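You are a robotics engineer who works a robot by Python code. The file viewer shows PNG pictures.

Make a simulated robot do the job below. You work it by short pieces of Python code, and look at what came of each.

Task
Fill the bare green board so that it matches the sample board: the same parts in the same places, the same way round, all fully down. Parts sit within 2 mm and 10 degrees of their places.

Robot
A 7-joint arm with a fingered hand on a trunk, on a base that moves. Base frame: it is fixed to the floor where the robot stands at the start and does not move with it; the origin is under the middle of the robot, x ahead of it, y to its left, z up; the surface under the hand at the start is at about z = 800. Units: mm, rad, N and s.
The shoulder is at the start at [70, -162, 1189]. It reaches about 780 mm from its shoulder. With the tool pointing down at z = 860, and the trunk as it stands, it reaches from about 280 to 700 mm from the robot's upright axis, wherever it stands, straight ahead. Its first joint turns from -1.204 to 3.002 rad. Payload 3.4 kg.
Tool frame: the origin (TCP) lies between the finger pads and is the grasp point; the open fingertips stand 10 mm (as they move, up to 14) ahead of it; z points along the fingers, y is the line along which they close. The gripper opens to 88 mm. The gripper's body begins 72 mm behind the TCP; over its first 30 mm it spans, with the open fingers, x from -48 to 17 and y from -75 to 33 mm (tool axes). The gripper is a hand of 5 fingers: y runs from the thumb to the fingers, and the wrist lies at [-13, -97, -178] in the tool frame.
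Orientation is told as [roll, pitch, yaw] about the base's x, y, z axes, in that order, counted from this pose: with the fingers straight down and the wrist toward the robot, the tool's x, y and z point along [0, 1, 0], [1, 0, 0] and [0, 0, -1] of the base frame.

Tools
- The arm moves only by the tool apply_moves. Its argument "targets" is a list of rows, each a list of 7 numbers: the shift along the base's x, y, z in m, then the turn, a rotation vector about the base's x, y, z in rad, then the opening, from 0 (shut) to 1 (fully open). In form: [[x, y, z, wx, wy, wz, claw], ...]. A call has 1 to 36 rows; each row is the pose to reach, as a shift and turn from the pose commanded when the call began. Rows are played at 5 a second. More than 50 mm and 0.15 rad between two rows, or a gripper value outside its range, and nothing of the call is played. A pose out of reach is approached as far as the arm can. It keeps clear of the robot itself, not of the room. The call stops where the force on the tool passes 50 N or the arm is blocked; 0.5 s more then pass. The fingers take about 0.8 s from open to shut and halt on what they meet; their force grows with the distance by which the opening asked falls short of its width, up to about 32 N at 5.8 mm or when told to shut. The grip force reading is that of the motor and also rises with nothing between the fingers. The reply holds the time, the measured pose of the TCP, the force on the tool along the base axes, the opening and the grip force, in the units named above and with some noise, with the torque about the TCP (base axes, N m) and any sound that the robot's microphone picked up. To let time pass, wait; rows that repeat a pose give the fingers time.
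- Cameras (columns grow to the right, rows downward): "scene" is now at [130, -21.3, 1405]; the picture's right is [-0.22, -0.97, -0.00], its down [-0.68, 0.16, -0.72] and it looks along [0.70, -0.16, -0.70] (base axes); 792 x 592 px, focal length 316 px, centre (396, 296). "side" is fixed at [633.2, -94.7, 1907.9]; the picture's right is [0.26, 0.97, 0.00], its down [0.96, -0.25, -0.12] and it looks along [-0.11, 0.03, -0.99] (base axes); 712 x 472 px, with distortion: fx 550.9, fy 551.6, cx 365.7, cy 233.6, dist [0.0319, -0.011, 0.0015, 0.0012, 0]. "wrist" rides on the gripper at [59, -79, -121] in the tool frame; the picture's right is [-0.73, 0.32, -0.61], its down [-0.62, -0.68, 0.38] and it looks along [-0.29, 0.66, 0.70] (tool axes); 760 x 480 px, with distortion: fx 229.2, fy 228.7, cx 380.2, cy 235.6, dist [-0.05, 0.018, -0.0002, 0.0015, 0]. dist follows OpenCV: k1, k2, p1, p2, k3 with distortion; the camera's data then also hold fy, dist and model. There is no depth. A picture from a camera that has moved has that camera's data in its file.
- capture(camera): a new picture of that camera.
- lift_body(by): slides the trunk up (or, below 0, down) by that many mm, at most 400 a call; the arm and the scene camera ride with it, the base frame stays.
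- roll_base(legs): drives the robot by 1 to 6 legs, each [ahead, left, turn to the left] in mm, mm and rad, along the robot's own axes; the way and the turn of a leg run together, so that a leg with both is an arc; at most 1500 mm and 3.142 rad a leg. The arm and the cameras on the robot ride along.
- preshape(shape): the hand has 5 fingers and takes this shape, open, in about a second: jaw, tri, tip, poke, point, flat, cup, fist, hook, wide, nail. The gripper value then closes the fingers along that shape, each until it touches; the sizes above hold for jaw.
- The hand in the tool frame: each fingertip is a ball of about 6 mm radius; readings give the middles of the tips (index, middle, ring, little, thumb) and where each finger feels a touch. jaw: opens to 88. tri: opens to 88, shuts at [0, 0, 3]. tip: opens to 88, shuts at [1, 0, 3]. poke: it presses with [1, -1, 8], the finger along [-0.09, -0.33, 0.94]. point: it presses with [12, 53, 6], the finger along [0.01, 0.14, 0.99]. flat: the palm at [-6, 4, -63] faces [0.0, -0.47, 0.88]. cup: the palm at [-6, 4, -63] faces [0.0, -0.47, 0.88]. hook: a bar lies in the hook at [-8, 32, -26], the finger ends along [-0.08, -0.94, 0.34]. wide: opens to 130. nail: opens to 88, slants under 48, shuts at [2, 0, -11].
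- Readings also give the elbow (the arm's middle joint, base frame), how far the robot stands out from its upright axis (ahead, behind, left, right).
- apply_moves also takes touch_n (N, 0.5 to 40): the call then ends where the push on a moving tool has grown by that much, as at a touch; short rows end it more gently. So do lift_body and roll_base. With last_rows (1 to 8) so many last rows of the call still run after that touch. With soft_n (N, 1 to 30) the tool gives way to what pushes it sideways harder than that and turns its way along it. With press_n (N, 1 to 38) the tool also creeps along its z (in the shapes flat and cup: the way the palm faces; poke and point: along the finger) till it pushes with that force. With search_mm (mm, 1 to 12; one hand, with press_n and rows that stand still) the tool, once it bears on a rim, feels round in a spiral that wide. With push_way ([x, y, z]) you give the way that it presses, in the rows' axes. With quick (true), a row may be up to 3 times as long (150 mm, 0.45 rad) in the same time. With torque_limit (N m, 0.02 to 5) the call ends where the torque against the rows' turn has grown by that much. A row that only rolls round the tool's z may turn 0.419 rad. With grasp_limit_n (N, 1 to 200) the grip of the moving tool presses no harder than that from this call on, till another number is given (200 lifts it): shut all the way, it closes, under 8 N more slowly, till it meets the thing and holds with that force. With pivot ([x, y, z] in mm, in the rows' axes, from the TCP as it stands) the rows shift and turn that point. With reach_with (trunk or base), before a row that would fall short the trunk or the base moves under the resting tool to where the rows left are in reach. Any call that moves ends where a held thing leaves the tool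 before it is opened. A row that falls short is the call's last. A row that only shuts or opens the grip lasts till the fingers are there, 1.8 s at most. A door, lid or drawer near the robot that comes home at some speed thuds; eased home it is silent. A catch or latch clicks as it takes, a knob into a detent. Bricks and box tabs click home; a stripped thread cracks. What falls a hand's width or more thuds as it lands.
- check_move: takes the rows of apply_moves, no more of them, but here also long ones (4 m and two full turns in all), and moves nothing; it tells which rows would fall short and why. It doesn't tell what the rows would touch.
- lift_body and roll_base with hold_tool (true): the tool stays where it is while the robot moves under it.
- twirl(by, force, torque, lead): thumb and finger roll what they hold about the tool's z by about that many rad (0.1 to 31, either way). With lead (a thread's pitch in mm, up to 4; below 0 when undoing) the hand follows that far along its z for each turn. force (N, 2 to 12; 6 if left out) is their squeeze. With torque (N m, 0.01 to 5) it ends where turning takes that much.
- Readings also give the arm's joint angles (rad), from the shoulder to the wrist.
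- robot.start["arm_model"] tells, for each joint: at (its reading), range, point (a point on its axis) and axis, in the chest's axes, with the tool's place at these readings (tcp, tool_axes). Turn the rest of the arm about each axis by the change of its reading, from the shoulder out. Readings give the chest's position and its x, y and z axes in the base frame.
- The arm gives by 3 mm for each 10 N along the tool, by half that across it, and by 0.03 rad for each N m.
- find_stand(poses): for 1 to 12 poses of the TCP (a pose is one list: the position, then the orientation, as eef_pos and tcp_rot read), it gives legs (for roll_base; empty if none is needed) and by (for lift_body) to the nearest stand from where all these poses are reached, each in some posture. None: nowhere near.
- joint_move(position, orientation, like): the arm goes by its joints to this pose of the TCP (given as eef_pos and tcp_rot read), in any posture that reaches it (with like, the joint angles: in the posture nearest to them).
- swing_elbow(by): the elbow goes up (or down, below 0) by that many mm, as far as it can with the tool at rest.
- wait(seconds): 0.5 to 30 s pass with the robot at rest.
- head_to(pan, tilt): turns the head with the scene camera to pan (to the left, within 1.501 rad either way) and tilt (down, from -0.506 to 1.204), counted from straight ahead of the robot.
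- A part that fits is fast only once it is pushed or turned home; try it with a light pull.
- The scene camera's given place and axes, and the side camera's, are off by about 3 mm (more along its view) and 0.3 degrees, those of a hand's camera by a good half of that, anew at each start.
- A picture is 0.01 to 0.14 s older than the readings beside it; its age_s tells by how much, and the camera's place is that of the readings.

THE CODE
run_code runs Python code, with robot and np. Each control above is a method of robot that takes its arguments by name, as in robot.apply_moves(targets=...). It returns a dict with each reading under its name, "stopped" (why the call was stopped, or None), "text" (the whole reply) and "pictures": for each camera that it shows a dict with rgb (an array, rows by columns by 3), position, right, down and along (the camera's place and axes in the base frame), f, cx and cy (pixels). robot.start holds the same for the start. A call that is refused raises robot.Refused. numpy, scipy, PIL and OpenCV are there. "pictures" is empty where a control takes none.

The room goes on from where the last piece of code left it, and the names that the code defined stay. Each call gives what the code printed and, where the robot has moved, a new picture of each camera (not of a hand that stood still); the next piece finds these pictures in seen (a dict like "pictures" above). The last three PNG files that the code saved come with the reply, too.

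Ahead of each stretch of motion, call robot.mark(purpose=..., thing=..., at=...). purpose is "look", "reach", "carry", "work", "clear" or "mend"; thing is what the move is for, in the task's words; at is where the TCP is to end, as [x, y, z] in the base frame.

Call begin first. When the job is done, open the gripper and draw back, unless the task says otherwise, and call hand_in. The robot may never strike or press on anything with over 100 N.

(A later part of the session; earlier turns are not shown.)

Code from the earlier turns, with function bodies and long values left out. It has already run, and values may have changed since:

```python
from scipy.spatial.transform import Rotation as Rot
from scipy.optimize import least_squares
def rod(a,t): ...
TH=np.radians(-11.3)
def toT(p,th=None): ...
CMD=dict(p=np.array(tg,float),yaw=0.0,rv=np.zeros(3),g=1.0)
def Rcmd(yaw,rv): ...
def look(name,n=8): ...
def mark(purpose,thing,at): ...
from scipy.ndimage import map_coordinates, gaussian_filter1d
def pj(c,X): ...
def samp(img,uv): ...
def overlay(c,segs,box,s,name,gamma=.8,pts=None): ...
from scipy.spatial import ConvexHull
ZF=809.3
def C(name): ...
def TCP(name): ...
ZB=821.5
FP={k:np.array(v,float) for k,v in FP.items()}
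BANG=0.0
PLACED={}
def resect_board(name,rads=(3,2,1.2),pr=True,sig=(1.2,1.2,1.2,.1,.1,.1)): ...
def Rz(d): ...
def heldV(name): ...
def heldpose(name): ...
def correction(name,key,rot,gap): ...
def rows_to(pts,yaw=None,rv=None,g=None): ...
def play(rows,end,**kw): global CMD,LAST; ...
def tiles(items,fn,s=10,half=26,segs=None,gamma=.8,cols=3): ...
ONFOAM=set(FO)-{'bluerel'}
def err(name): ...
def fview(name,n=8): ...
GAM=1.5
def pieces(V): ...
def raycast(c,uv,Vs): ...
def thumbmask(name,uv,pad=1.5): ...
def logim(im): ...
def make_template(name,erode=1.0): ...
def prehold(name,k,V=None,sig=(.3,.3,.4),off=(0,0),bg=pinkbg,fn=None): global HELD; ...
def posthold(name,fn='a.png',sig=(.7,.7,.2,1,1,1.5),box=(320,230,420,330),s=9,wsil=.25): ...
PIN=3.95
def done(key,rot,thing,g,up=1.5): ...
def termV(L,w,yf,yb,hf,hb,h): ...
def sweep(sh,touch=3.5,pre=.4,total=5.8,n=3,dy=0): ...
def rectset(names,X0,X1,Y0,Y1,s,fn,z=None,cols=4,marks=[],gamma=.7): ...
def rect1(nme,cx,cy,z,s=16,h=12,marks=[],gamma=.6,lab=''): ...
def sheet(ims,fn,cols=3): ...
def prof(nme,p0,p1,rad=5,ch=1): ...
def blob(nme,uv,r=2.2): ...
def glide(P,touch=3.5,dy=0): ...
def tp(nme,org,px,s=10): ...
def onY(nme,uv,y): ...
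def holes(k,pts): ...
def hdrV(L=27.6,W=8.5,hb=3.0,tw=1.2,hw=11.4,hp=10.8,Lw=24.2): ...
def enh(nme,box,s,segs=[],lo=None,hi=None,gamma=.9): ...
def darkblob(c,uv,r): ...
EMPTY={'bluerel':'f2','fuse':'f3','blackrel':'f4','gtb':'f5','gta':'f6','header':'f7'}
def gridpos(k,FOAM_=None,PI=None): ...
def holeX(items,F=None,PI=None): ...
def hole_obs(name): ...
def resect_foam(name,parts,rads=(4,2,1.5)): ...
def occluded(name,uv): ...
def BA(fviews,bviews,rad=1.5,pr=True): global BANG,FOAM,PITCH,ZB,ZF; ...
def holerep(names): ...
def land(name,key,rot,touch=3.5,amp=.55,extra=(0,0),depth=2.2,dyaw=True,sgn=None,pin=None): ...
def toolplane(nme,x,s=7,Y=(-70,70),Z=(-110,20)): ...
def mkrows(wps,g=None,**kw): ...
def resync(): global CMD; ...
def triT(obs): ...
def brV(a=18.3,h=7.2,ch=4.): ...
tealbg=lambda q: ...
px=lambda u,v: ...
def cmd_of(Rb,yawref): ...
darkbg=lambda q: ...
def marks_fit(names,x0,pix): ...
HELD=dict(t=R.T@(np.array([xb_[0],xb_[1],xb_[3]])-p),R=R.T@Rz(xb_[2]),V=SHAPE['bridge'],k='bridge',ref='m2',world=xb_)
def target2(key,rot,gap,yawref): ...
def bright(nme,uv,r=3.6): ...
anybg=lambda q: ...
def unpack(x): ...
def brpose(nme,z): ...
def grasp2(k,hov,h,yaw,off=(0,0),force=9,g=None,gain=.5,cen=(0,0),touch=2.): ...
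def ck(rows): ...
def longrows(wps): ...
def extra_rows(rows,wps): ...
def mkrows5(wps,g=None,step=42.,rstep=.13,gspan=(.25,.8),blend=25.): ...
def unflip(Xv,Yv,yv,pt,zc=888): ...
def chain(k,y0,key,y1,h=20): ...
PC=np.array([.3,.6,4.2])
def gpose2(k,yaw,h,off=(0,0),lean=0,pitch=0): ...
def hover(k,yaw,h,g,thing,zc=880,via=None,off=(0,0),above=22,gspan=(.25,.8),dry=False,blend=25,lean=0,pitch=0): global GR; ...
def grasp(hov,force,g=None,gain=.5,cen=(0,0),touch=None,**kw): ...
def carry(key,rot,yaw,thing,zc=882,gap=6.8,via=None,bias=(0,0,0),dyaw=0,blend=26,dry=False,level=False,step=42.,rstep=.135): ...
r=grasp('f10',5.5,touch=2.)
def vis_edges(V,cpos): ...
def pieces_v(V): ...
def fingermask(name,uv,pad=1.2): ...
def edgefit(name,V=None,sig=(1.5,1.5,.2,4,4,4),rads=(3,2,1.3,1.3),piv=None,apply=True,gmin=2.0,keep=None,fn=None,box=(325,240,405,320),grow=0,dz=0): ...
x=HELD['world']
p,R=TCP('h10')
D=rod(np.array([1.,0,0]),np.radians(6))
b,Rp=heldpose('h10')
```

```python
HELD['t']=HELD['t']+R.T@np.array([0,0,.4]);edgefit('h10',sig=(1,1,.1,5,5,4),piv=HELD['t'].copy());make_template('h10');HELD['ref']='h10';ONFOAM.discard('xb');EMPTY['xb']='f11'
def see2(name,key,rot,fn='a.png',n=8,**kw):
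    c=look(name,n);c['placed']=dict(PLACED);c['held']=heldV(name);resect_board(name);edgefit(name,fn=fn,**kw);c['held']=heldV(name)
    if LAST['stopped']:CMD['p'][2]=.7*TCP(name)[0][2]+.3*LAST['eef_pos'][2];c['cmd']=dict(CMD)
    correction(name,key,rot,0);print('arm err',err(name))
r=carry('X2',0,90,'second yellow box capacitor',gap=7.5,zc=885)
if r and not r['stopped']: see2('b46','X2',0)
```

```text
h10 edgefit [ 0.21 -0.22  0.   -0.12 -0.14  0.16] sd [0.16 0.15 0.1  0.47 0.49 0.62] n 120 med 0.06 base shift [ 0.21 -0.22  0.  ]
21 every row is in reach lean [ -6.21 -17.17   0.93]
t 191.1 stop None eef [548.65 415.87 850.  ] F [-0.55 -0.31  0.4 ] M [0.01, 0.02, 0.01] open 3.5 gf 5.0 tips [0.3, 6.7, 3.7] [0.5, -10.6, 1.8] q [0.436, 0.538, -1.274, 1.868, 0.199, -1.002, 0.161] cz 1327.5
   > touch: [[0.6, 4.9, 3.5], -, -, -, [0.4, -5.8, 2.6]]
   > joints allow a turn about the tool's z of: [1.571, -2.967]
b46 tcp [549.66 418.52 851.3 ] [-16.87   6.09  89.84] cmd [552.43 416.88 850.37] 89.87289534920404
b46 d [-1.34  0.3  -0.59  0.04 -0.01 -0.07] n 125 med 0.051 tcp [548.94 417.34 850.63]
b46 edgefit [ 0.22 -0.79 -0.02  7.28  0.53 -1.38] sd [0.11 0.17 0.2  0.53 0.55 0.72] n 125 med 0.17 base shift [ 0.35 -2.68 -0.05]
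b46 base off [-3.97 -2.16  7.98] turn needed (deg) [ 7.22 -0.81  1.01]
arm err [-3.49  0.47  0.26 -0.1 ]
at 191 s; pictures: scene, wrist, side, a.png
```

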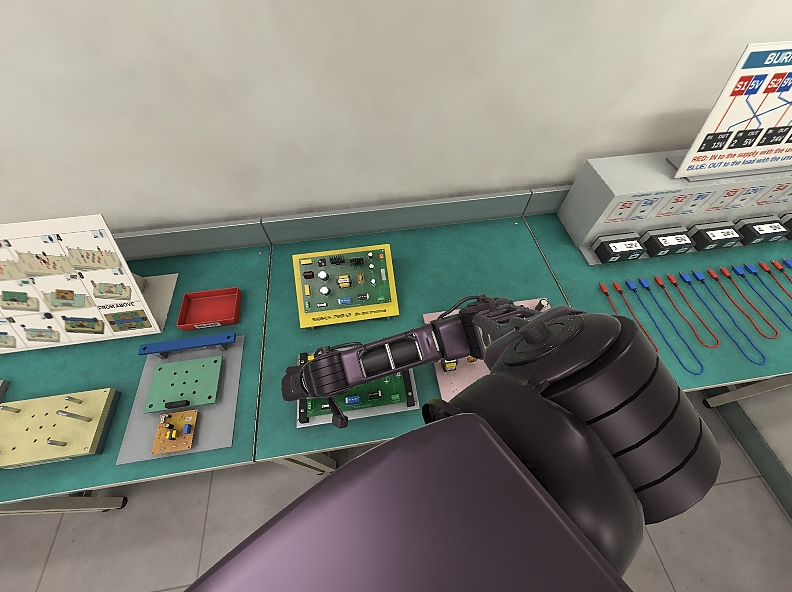

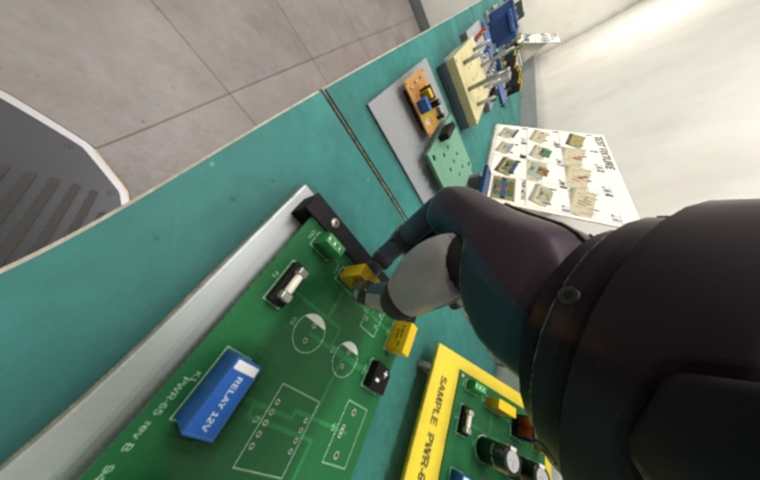

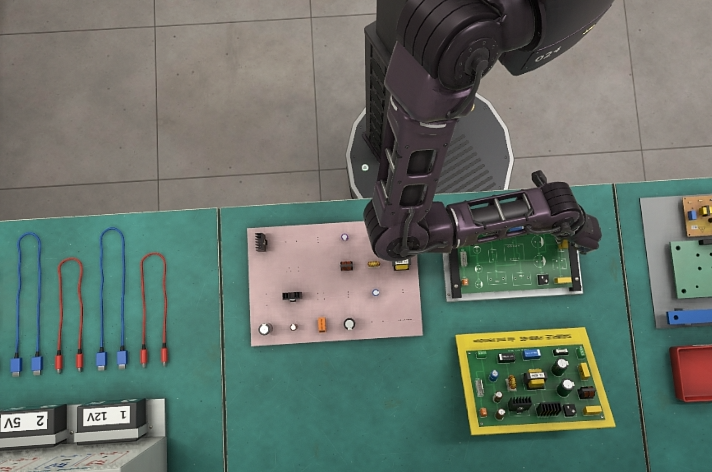

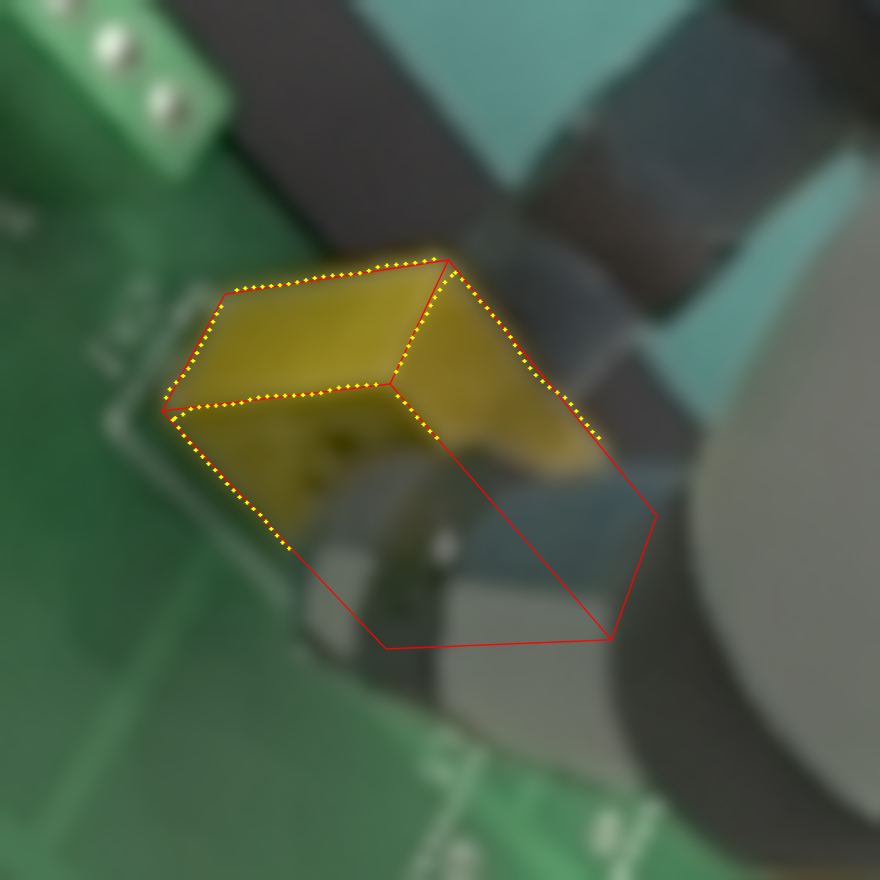

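```python
def nudge2(name,key,rot,gap,gain=1.,tilt=1.,dyaw=1.,n=3):
    b,Rp=heldpose(name);p,R=TCP(name);w=Rot.from_matrix(Rz(rot+BANG)@Rp.T).as_rotvec()*[tilt,tilt,dyaw];D=Rot.from_rotvec(w).as_matrix()
    pn=np.r_[FP[key][:2],ZB+gap]-D@(b-p);pn[:2]-=(D@Rp@[0,0,-3.])[:2];d=(pn-p)*[gain,gain,1];a=toT(CMD['p'])
    Rb=D@rod(np.array([0,0,1.]),-TH)@Rcmd(CMD['yaw'],CMD['rv']);yw,rv=cmd_of(Rb,CMD['yaw']);print('shift',d,'turn',np.degrees(w))
    rows,end=rows_to([a+d],yaw=yw,rv=rv);r=np.array(rows[0]);up=max(0,gap+1.2-(b[2]-ZB));out=[]
    for f in np.linspace(0,1,n+1)[1:]:
        g_=min(1,f*n/(n-1)) if n>1 else 1;q=r.copy();q[:2]*=g_;q[3:6]*=g_;q[2]=r[2]*f**2 if up==0 else (up/1000 if f<1 else r[2]);out.append([float(v) for v in q])
    return play(out,end)
nudge2('b46','X2',0,5.3)
see2('b47','X2',0)
```

```text
shift [ 3.67 -0.22 -2.46] turn [ 7.22 -0.81  1.01]
t 192.2 stop None eef [552.45 417.24 849.3 ] F [ 0.49  0.1  -0.1 ] M [0.04, -0.01, 0.0] open 3.5 gf 6.0 tips [0.3, 6.7, 3.7] [0.5, -10.6, 1.8] q [0.386, 0.592, -1.25, 1.866, 0.131, -0.82, 0.18] cz 1327.5
   > touch: [[1.0, 3.4, 3.9], -, -, -, [1.1, -6.0, 2.5]]
   > joints allow a turn about the tool's z of: [1.745, -3.316]
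b47 tcp [553.98 415.62 848.56] [-17.83  -0.87  90.94] cmd [556.1  416.66 847.91] 90.84227284996575
b47 d [-0.18 -0.88  0.47 -0.    0.   -0.04] n 114 med 0.046 tcp [553.46 416.46 848.29]
b47 edgefit [ 0.03 -0.11 -0.01  0.21  0.34  0.75] sd [0.12 0.17 0.2  0.55 0.55 0.7 ] n 122 med 0.16 base shift [ 0.14 -0.12 -0.04]
b47 base off [ 0.74 -0.87  5.42] turn needed (deg) [ 0.23 -0.24  0.6 ]
arm err [-2.65 -0.2   0.38  0.07]
at 192 s; pictures: scene, wrist, side, a.png
```

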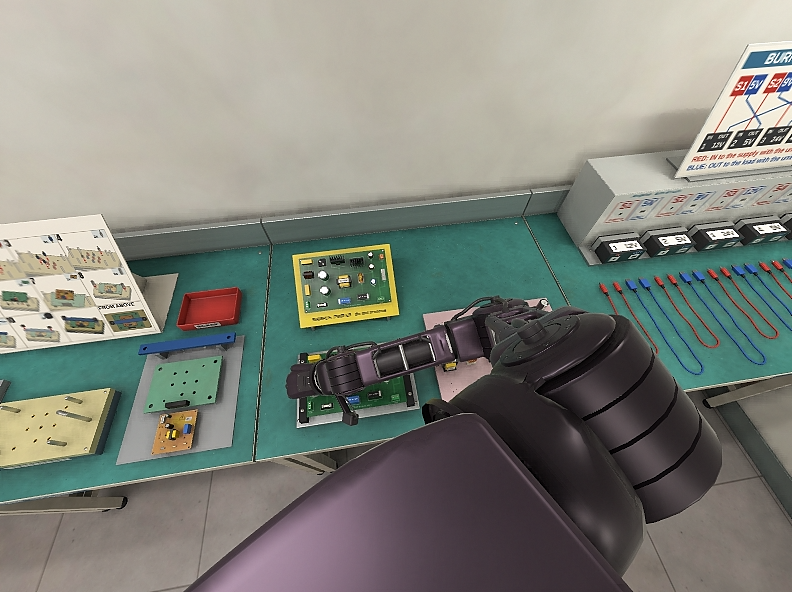

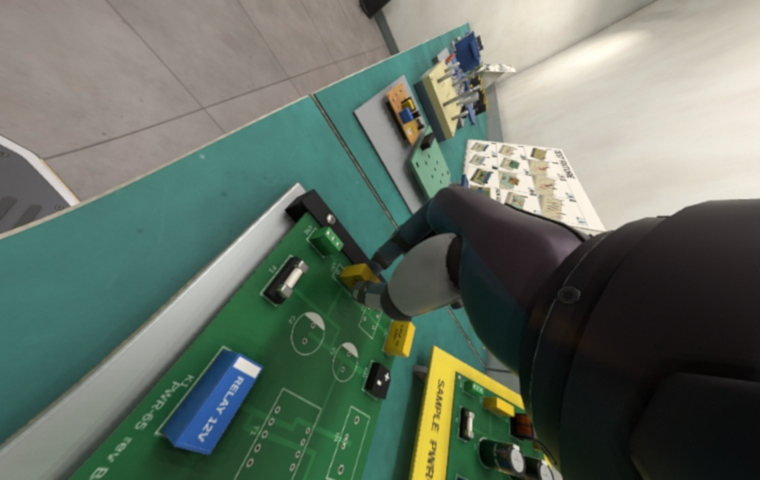

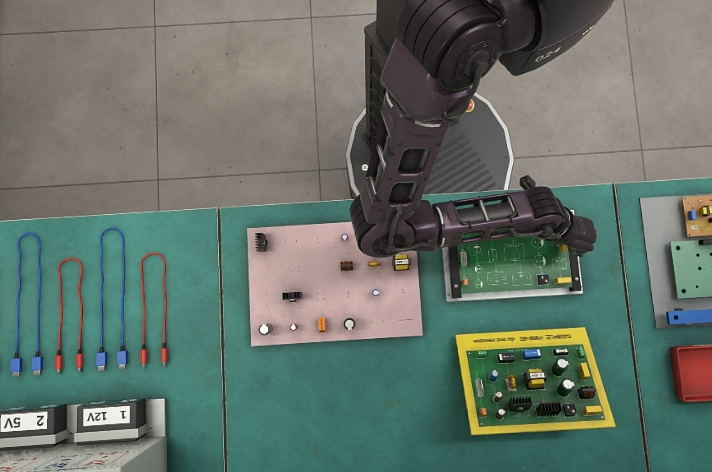

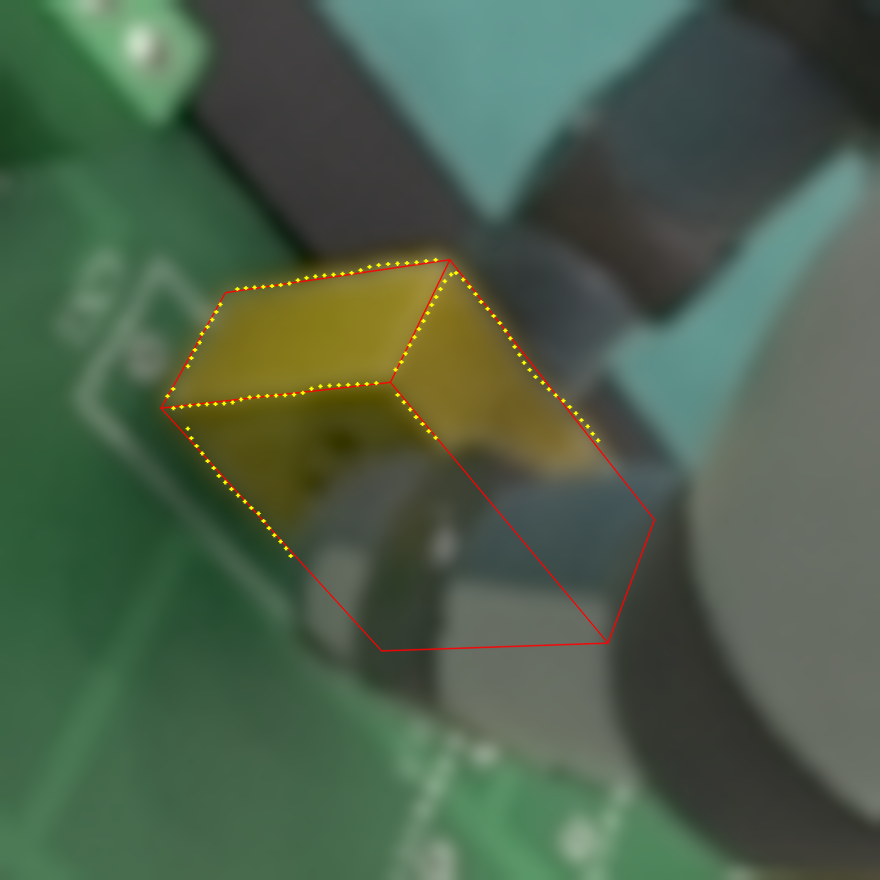

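```python
def land(name,key,rot,touch=3.5,amp=.55,extra=(0,0),depth=2.2,dyaw=True,sgn=None,pin=None,axis=1,u=None,gain=1.):
    b,Rp=heldpose(name);off=b-np.r_[FP[key][:2],ZB];dy=np.degrees(Rot.from_matrix(Rz(rot+BANG)@Rp.T).as_rotvec()[2]) if dyaw else 0
    if abs(dy)<.5:dy=0
    p,R=TCP(name);off[:2]+=(Rp@[0,0,-3.])[:2];sh=-off[:2]*gain+extra-((Rz(dy)@(b-p))-(b-p))[:2];gap=off[2];u=R[:2,axis] if u is None else np.array(u,float);u=u/np.linalg.norm(u)
    s=np.sign(sh@u) if sgn is None else sgn;u=u*s;a0=min(amp,max(sh@u,0)) if sgn is None else amp;pin=PIN if pin is None else pin
    print('pins off',off,'dyaw',round(dy,2),'shift',sh,'sweep dir',u)
    P=[]
    for z in np.arange(gap-.3,pin+.6,-.9):P.append([*(sh-u*a0),z-gap])
    for f,z in((-.5,pin+.3),(0,pin-.2),(.5,pin-.7),(1,pin-1.2),(1,pin-2.1),(.6,pin-3.2),(.2,pin-4.3),(.2,(pin-4.3-depth)/2),(.2,-depth)):P.append([*(sh+u*(f*amp if f>0 else f*a0)),min(z-gap,-.3)])
    return glide(P,touch,dy)
mark('work','second yellow box capacitor',(*FP['X2'][:2],843))
land('b47','X2',0,touch=3.,axis=0)
see2('b48','X2',0)
```

```text
pins off [ 0.73 -0.88  5.42] dyaw 0.6 shift [-0.74  0.86] sweep dir [-1.   -0.01]
t 194.2 stop stopped in row 7: the force on the tool changed by as much as was asked; the commanded pose now lies on the row's line, as far along as the tool got eef [552.26 418.73 848.2 ] F [-0.37  0.33  1.1 ] M [-0.01, 0.03, 0.02] open 3.5 gf 5.5 tips [0.3, 6.7, 3.7] [0.5, -10.6, 1.8] q [0.389, 0.586, -1.253, 1.855, 0.138, -0.812, 0.171] cz 1327.5
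   > touch: [[0.8, 4.2, 4.4], -, -, -, [0.9, -6.6, 3.7]]
   > joints allow a turn about the tool's z of: [1.745, -3.316]
   > stopped in row 7: the force on the tool changed by as much as was asked; the commanded pose now lies on the row's line, as far along as the tool got
b48 tcp [552.91 417.52 846.6 ] [-17.66  -0.95  91.42] cmd [555.26 417.52 847.87] 91.43895465351353
b48 d [ 0.36 -0.96  0.4   0.01 -0.02  0.01] n 111 med 0.048 tcp [552.63 418.53 846.89]
b48 edgefit [-0.16  0.1  -0.03  0.54  1.72 -0.61] sd [0.12 0.18 0.2  0.6  0.56 0.76] n 123 med 0.18 base shift [ 0.24 -0.07 -0.16]
b48 base off [-0.39  1.16  4.09] turn needed (deg) [ 0.9  -2.05 -0.35]
arm err [-2.63  1.01 -0.39 -0.03]
at 194 s; pictures: scene, wrist, side, a.png
```

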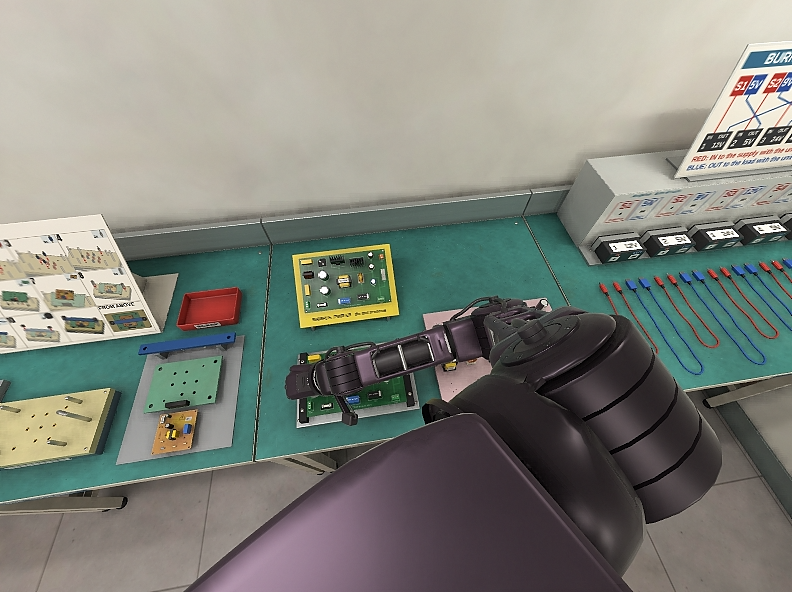

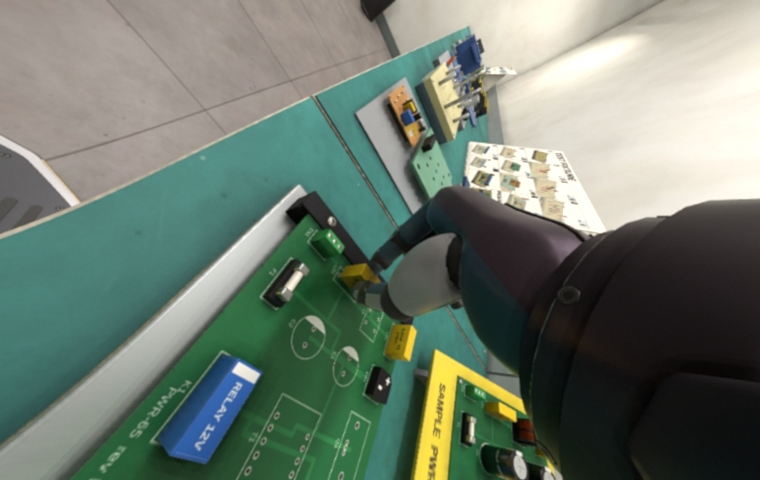

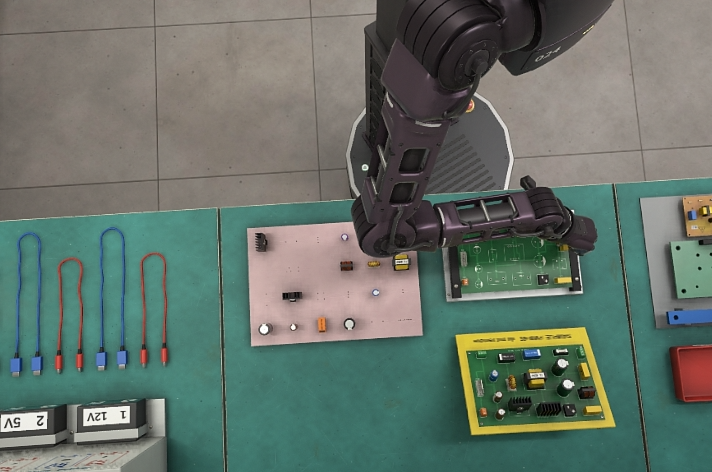

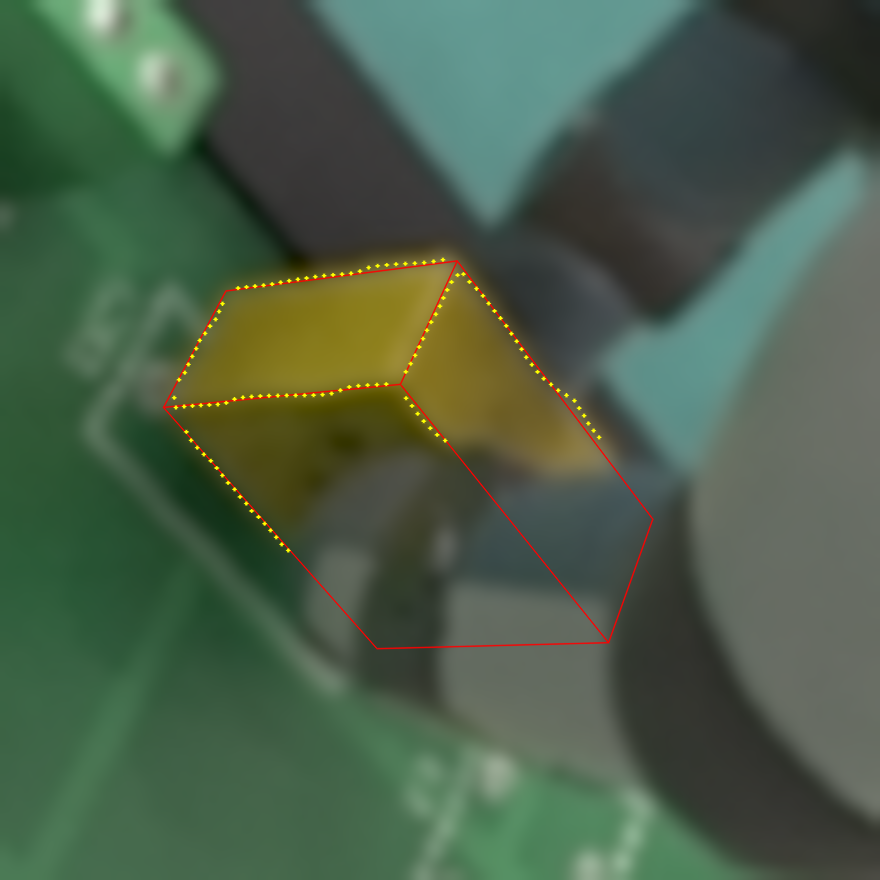

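```python
mark('mend','second yellow box capacitor',(*FP['X2'][:2],843))
a=toT(CMD['p']);play(*rows_to([a+[0,-.2,.8],a+[.2,-1.0,.9],a+[.2,-1.0,.4]]))
see2('b49','X2',0)
```

```text
t 195.2 stop None eef [551.81 415.38 847.7 ] F [-0.84 -0.37  0.9 ] M [0.04, 0.03, 0.01] open 1.9 gf 5.3 tips [0.3, 6.7, 3.7] [-0.4, -10.4, 3.3] q [0.386, 0.592, -1.253, 1.859, 0.136, -0.808, 0.171] cz 1327.5
   > touch: [[1.4, 3.6, 4.0], -, -, -, [0.2, -6.1, 3.0]]
   > joints allow a turn about the tool's z of: [1.745, -3.316]
b49 tcp [552.77 417.25 846.58] [-17.73  -0.92  91.33] cmd [555.46 416.52 847.68] 91.43895465351353
b49 d [ 0.21  0.09 -0.35 -0.06 -0.01  0.01] n 109 med 0.051 tcp [552.68 417.17 846.98]
b49 edgefit [-0.1   0.05 -0.02 -3.17 -0.32 -1.59] sd [0.12 0.17 0.2  0.52 0.58 0.75] n 119 med 0.16 base shift [-0.23  0.73  0.1 ]
b49 base off [-0.09  0.54  4.17] turn needed (deg) [-1.6  -1.67 -2.84]
arm err [-2.77  0.65 -0.71 -0.06]
at 195 s; pictures: scene, wrist, side, a.png
```

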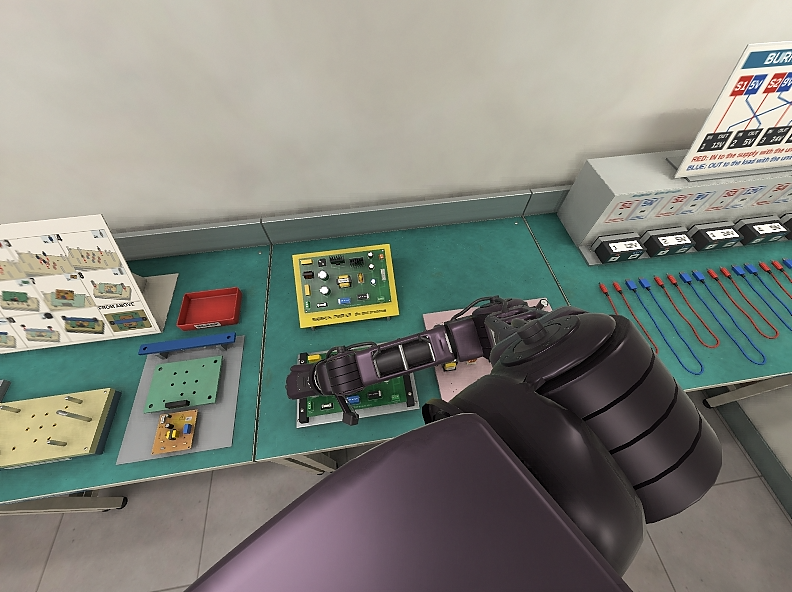

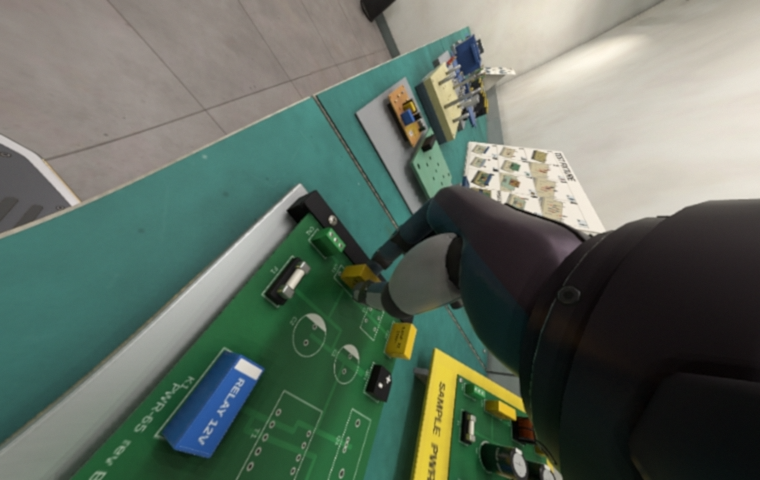

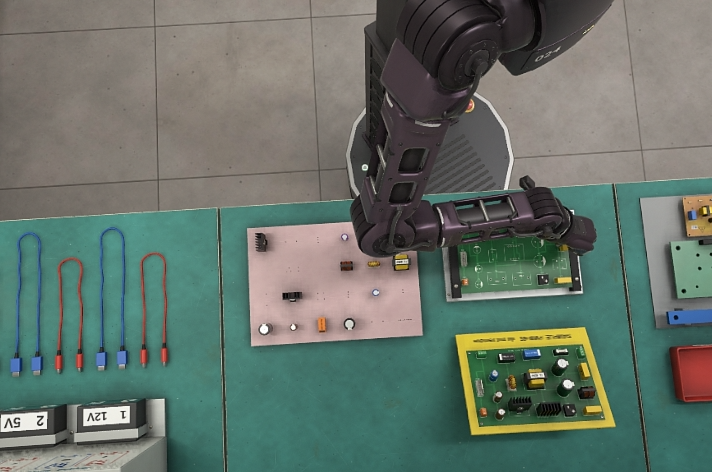

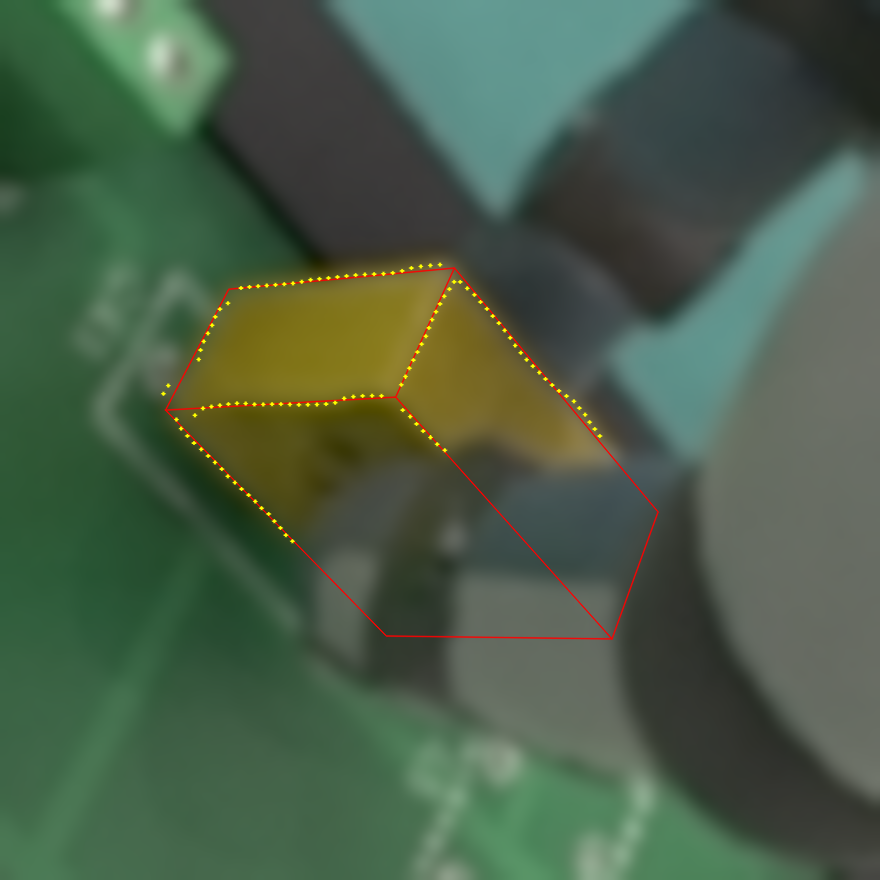

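```python
a=toT(CMD['p']);play(*rows_to([a+[0,0,1.1]]))
see2('b50','X2',0)
```

```text
t 196.0 stop None eef [552.1  416.96 847.7 ] F [ 0.12 -0.08 -0.2 ] M [-0.01, -0.01, -0.01] open 1.9 gf 5.8 tips [0.3, 6.7, 3.7] [0.3, -10.9, 3.6] q [0.387, 0.593, -1.251, 1.862, 0.138, -0.813, 0.171] cz 1327.5
   > touch: [[1.2, 3.8, 4.0], -, -, -, [0.3, -5.9, 3.4]]
   > joints allow a turn about the tool's z of: [1.745, -3.316]
b50 tcp [554.27 416.36 847.21] [-17.64  -0.91  91.45] cmd [555.46 416.52 848.78] 91.43895465351353
b50 d [-0.21 -1.41 -0.75  0.06 -0.05 -0.01] n 111 med 0.043 tcp [552.95 416.65 847.82]
b50 edgefit [-0.01 -0.22 -0.01  0.53 -1.29 -0.33] sd [0.11 0.18 0.2  0.58 0.56 0.76] n 121 med 0.2 base shift [-0.34 -0.37  0.05]
b50 base off [ 0.51 -0.36  5.06] turn needed (deg) [-0.96 -0.42 -2.99]
arm err [-2.51  0.13 -0.96 -0.04]
at 196 s; pictures: scene, wrist, side, a.png
```

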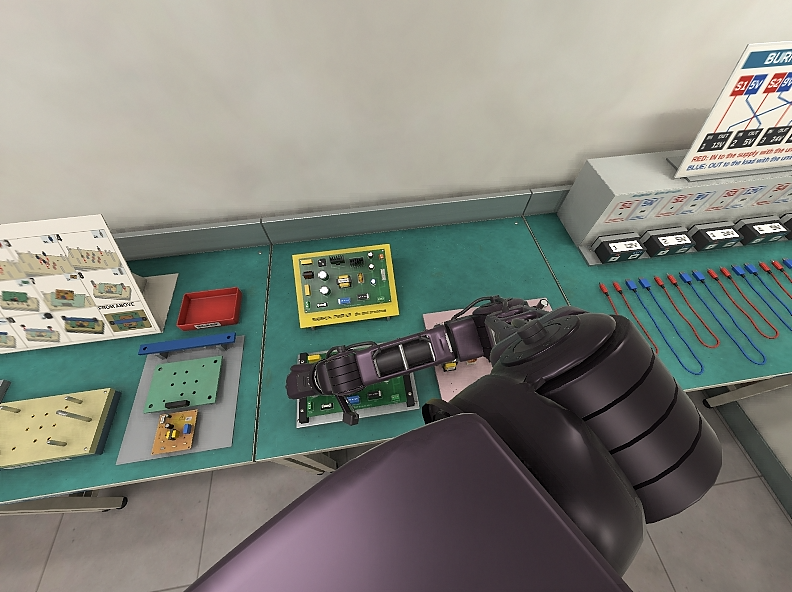

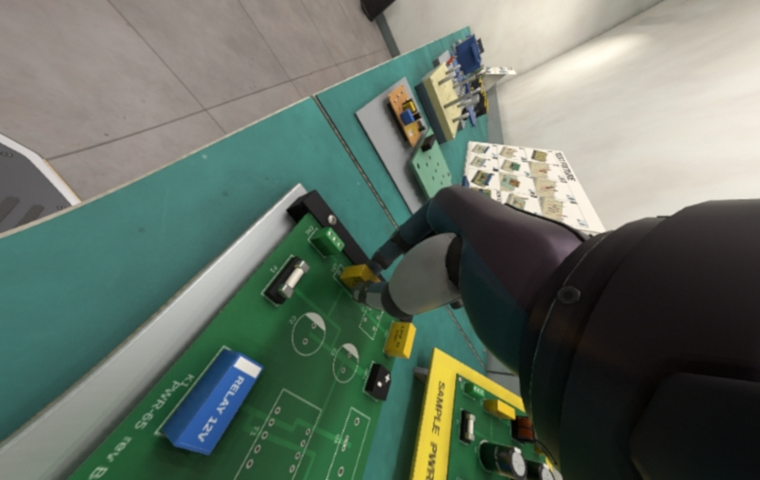

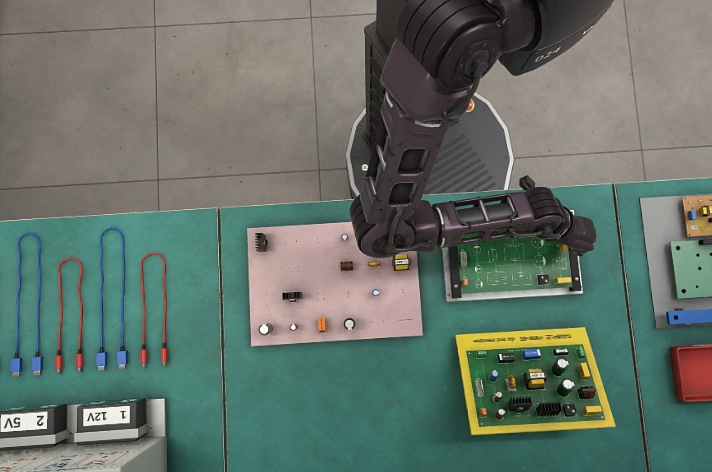

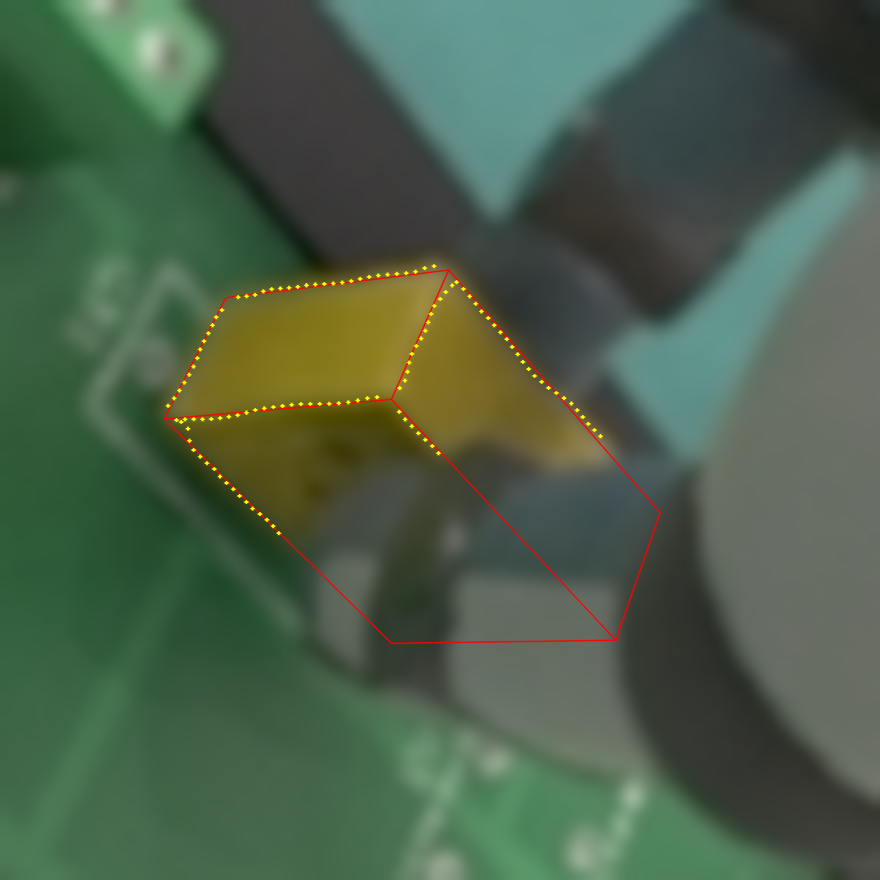

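```python
mark('work','second yellow box capacitor',(*FP['X2'][:2],843))
land('b50','X2',0,touch=3.,axis=0,extra=(0,-.35),amp=.5)
see2('b51','X2',0)
```

```text
pins off [ 0.49 -0.31  5.06] dyaw -2.99 shift [-0.45  0.08] sweep dir [-1.   -0.02]
t 198.6 stop stopped in row 10: the force on the tool changed by as much as was asked; the commanded pose now lies on the row's line, as far along as the tool got eef [551.92 417.85 842.9 ] F [ 0.08 -0.39 -0.3 ] M [0.01, 0.0, 0.0] open 3.7 gf 5.4 tips [0.3, 6.7, 3.7] [0.3, -10.9, 3.6] q [0.346, 0.572, -1.222, 1.847, 0.077, -0.817, 0.215] cz 1327.4
   > touch: [[0.8, 4.0, 3.8], -, -, -, [-0.2, -6.0, 2.8]]
   > joints allow a turn about the tool's z of: [1.571, -3.316]
   > stopped in row 10: the force on the tool changed by as much as was asked; the commanded pose now lies on the row's line, as far along as the tool got
b51 tcp [552.48 417.18 843.83] [-17.83  -1.69  88.43] cmd [554.91 416.6  842.9 ] 88.44744393660092
b51 d [-0.84 -0.17  0.67 -0.03  0.03 -0.01] n 106 med 0.048 tcp [552.17 417.53 842.73]
b51 edgefit [-0.13  0.39 -0.    1.24  0.95 -0.73] sd [0.12 0.17 0.2  0.61 0.57 0.72] n 118 med 0.14 base shift [ 0.08  0.04 -0.09]
b51 base off [-0.37  0.69  0.03] turn needed (deg) [-0.36 -1.26 -0.38]
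arm err [-2.74  0.93 -0.05  0.  ]
at 199 s; pictures: scene, wrist, side, a.png
```

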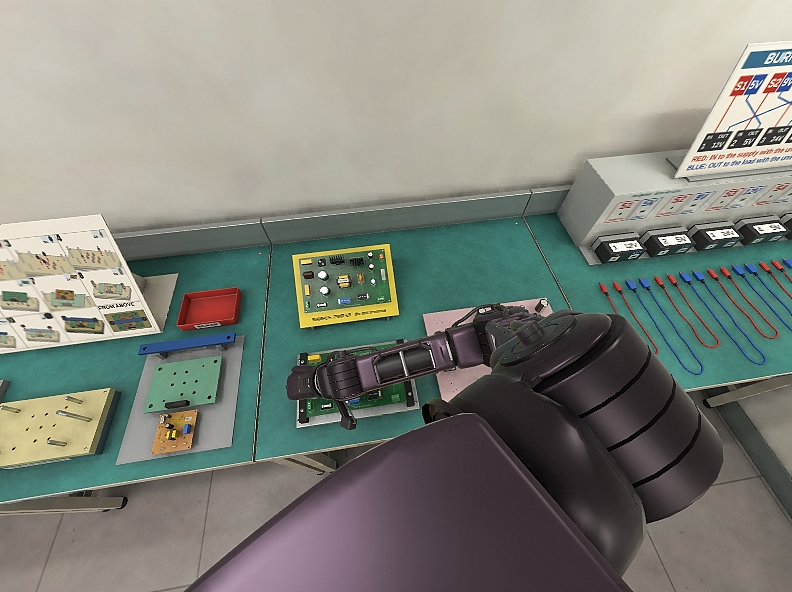

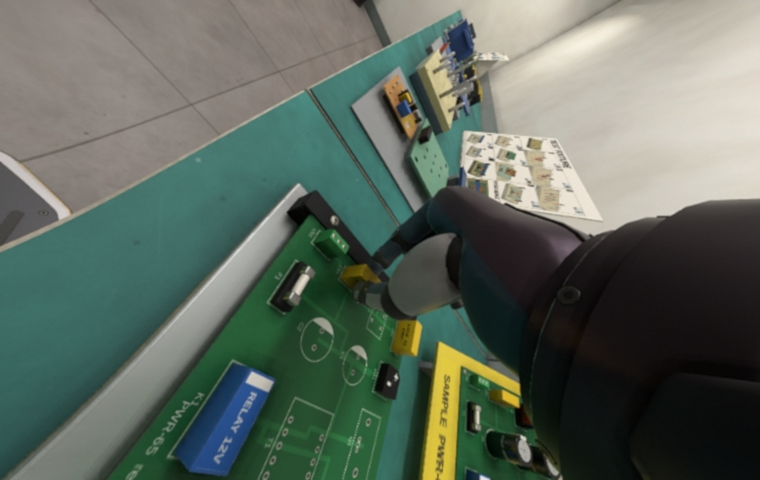

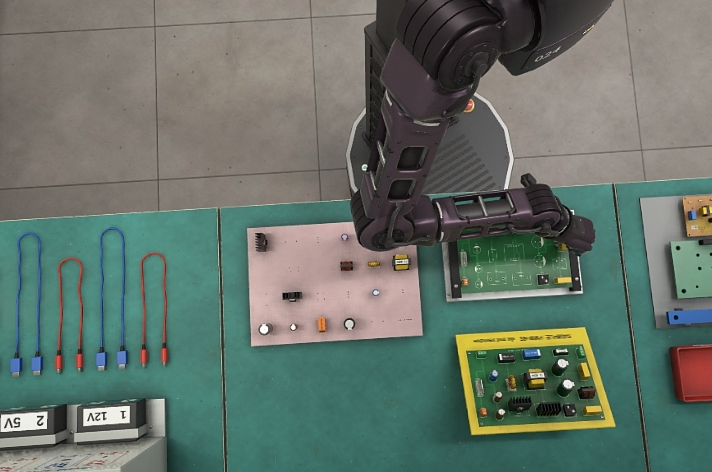

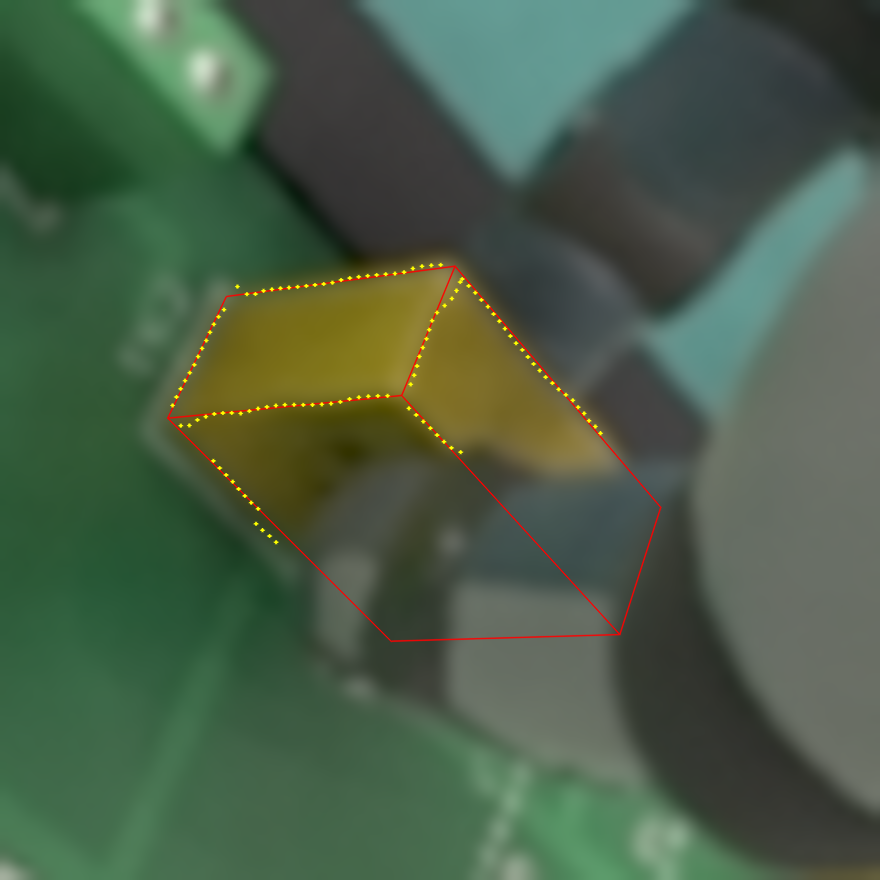

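```python
done('X2',0,'second yellow box capacitor',.18,up=1.)
g_=gridpos('choke')
tiles([(n_,[[*g_,ZF+11]]) for n_ in ['f8','g8','f9','h9','f7','f5']],'a.png',s=5,half=52,gamma=.6)
g_=gridpos('toroid')
tiles([(n_,[[*g_,ZF+13]]) for n_ in ['f8','g8','f6','h6','h7','f5']],'b.png',s=5,half=52,gamma=.7)
g_=gridpos('trafo')
tiles([(n_,[[*g_,ZF+15]]) for n_ in ['f7','h7','f6','h6','f3','f5']],'c.png',s=5,half=52,gamma=.7)
print('bridge',[(n_,z,brpose(n_,z)) for n_ in('b45','b47','b51') for z in(0,.5)])
```

```text
t 199.3 stop None eef [552.71 418.51 844.5 ] F [ 0.24 -1.18 -0.6 ] M [-0.04, -0.02, 0.0] open 10.7 gf 0.1 tips [-0.7, 10.8, 4.4] [-0.5, -13.4, 3.2] q [0.346, 0.572, -1.22, 1.85, 0.077, -0.82, 0.215] cz 1327.5
   > joints allow a turn about the tool's z of: [1.571, -3.316]
bridge [('b45', 0, array([ 0.34,  0.19, -0.51])), ('b45', 0.5, array([ 0.14,  0.01, -0.52])), ('b47', 0, array([0.58, 0.34, 0.19])), ('b47', 0.5, array([-0.13,  0.15,  0.1 ])), ('b51', 0, array([ 0.63,  0.26, -0.03])), ('b51', 0.5, array([-0.14,  0.08, -0.13]))]
at 199 s; pictures: scene, wrist, side, a.png, b.png, c.png
```

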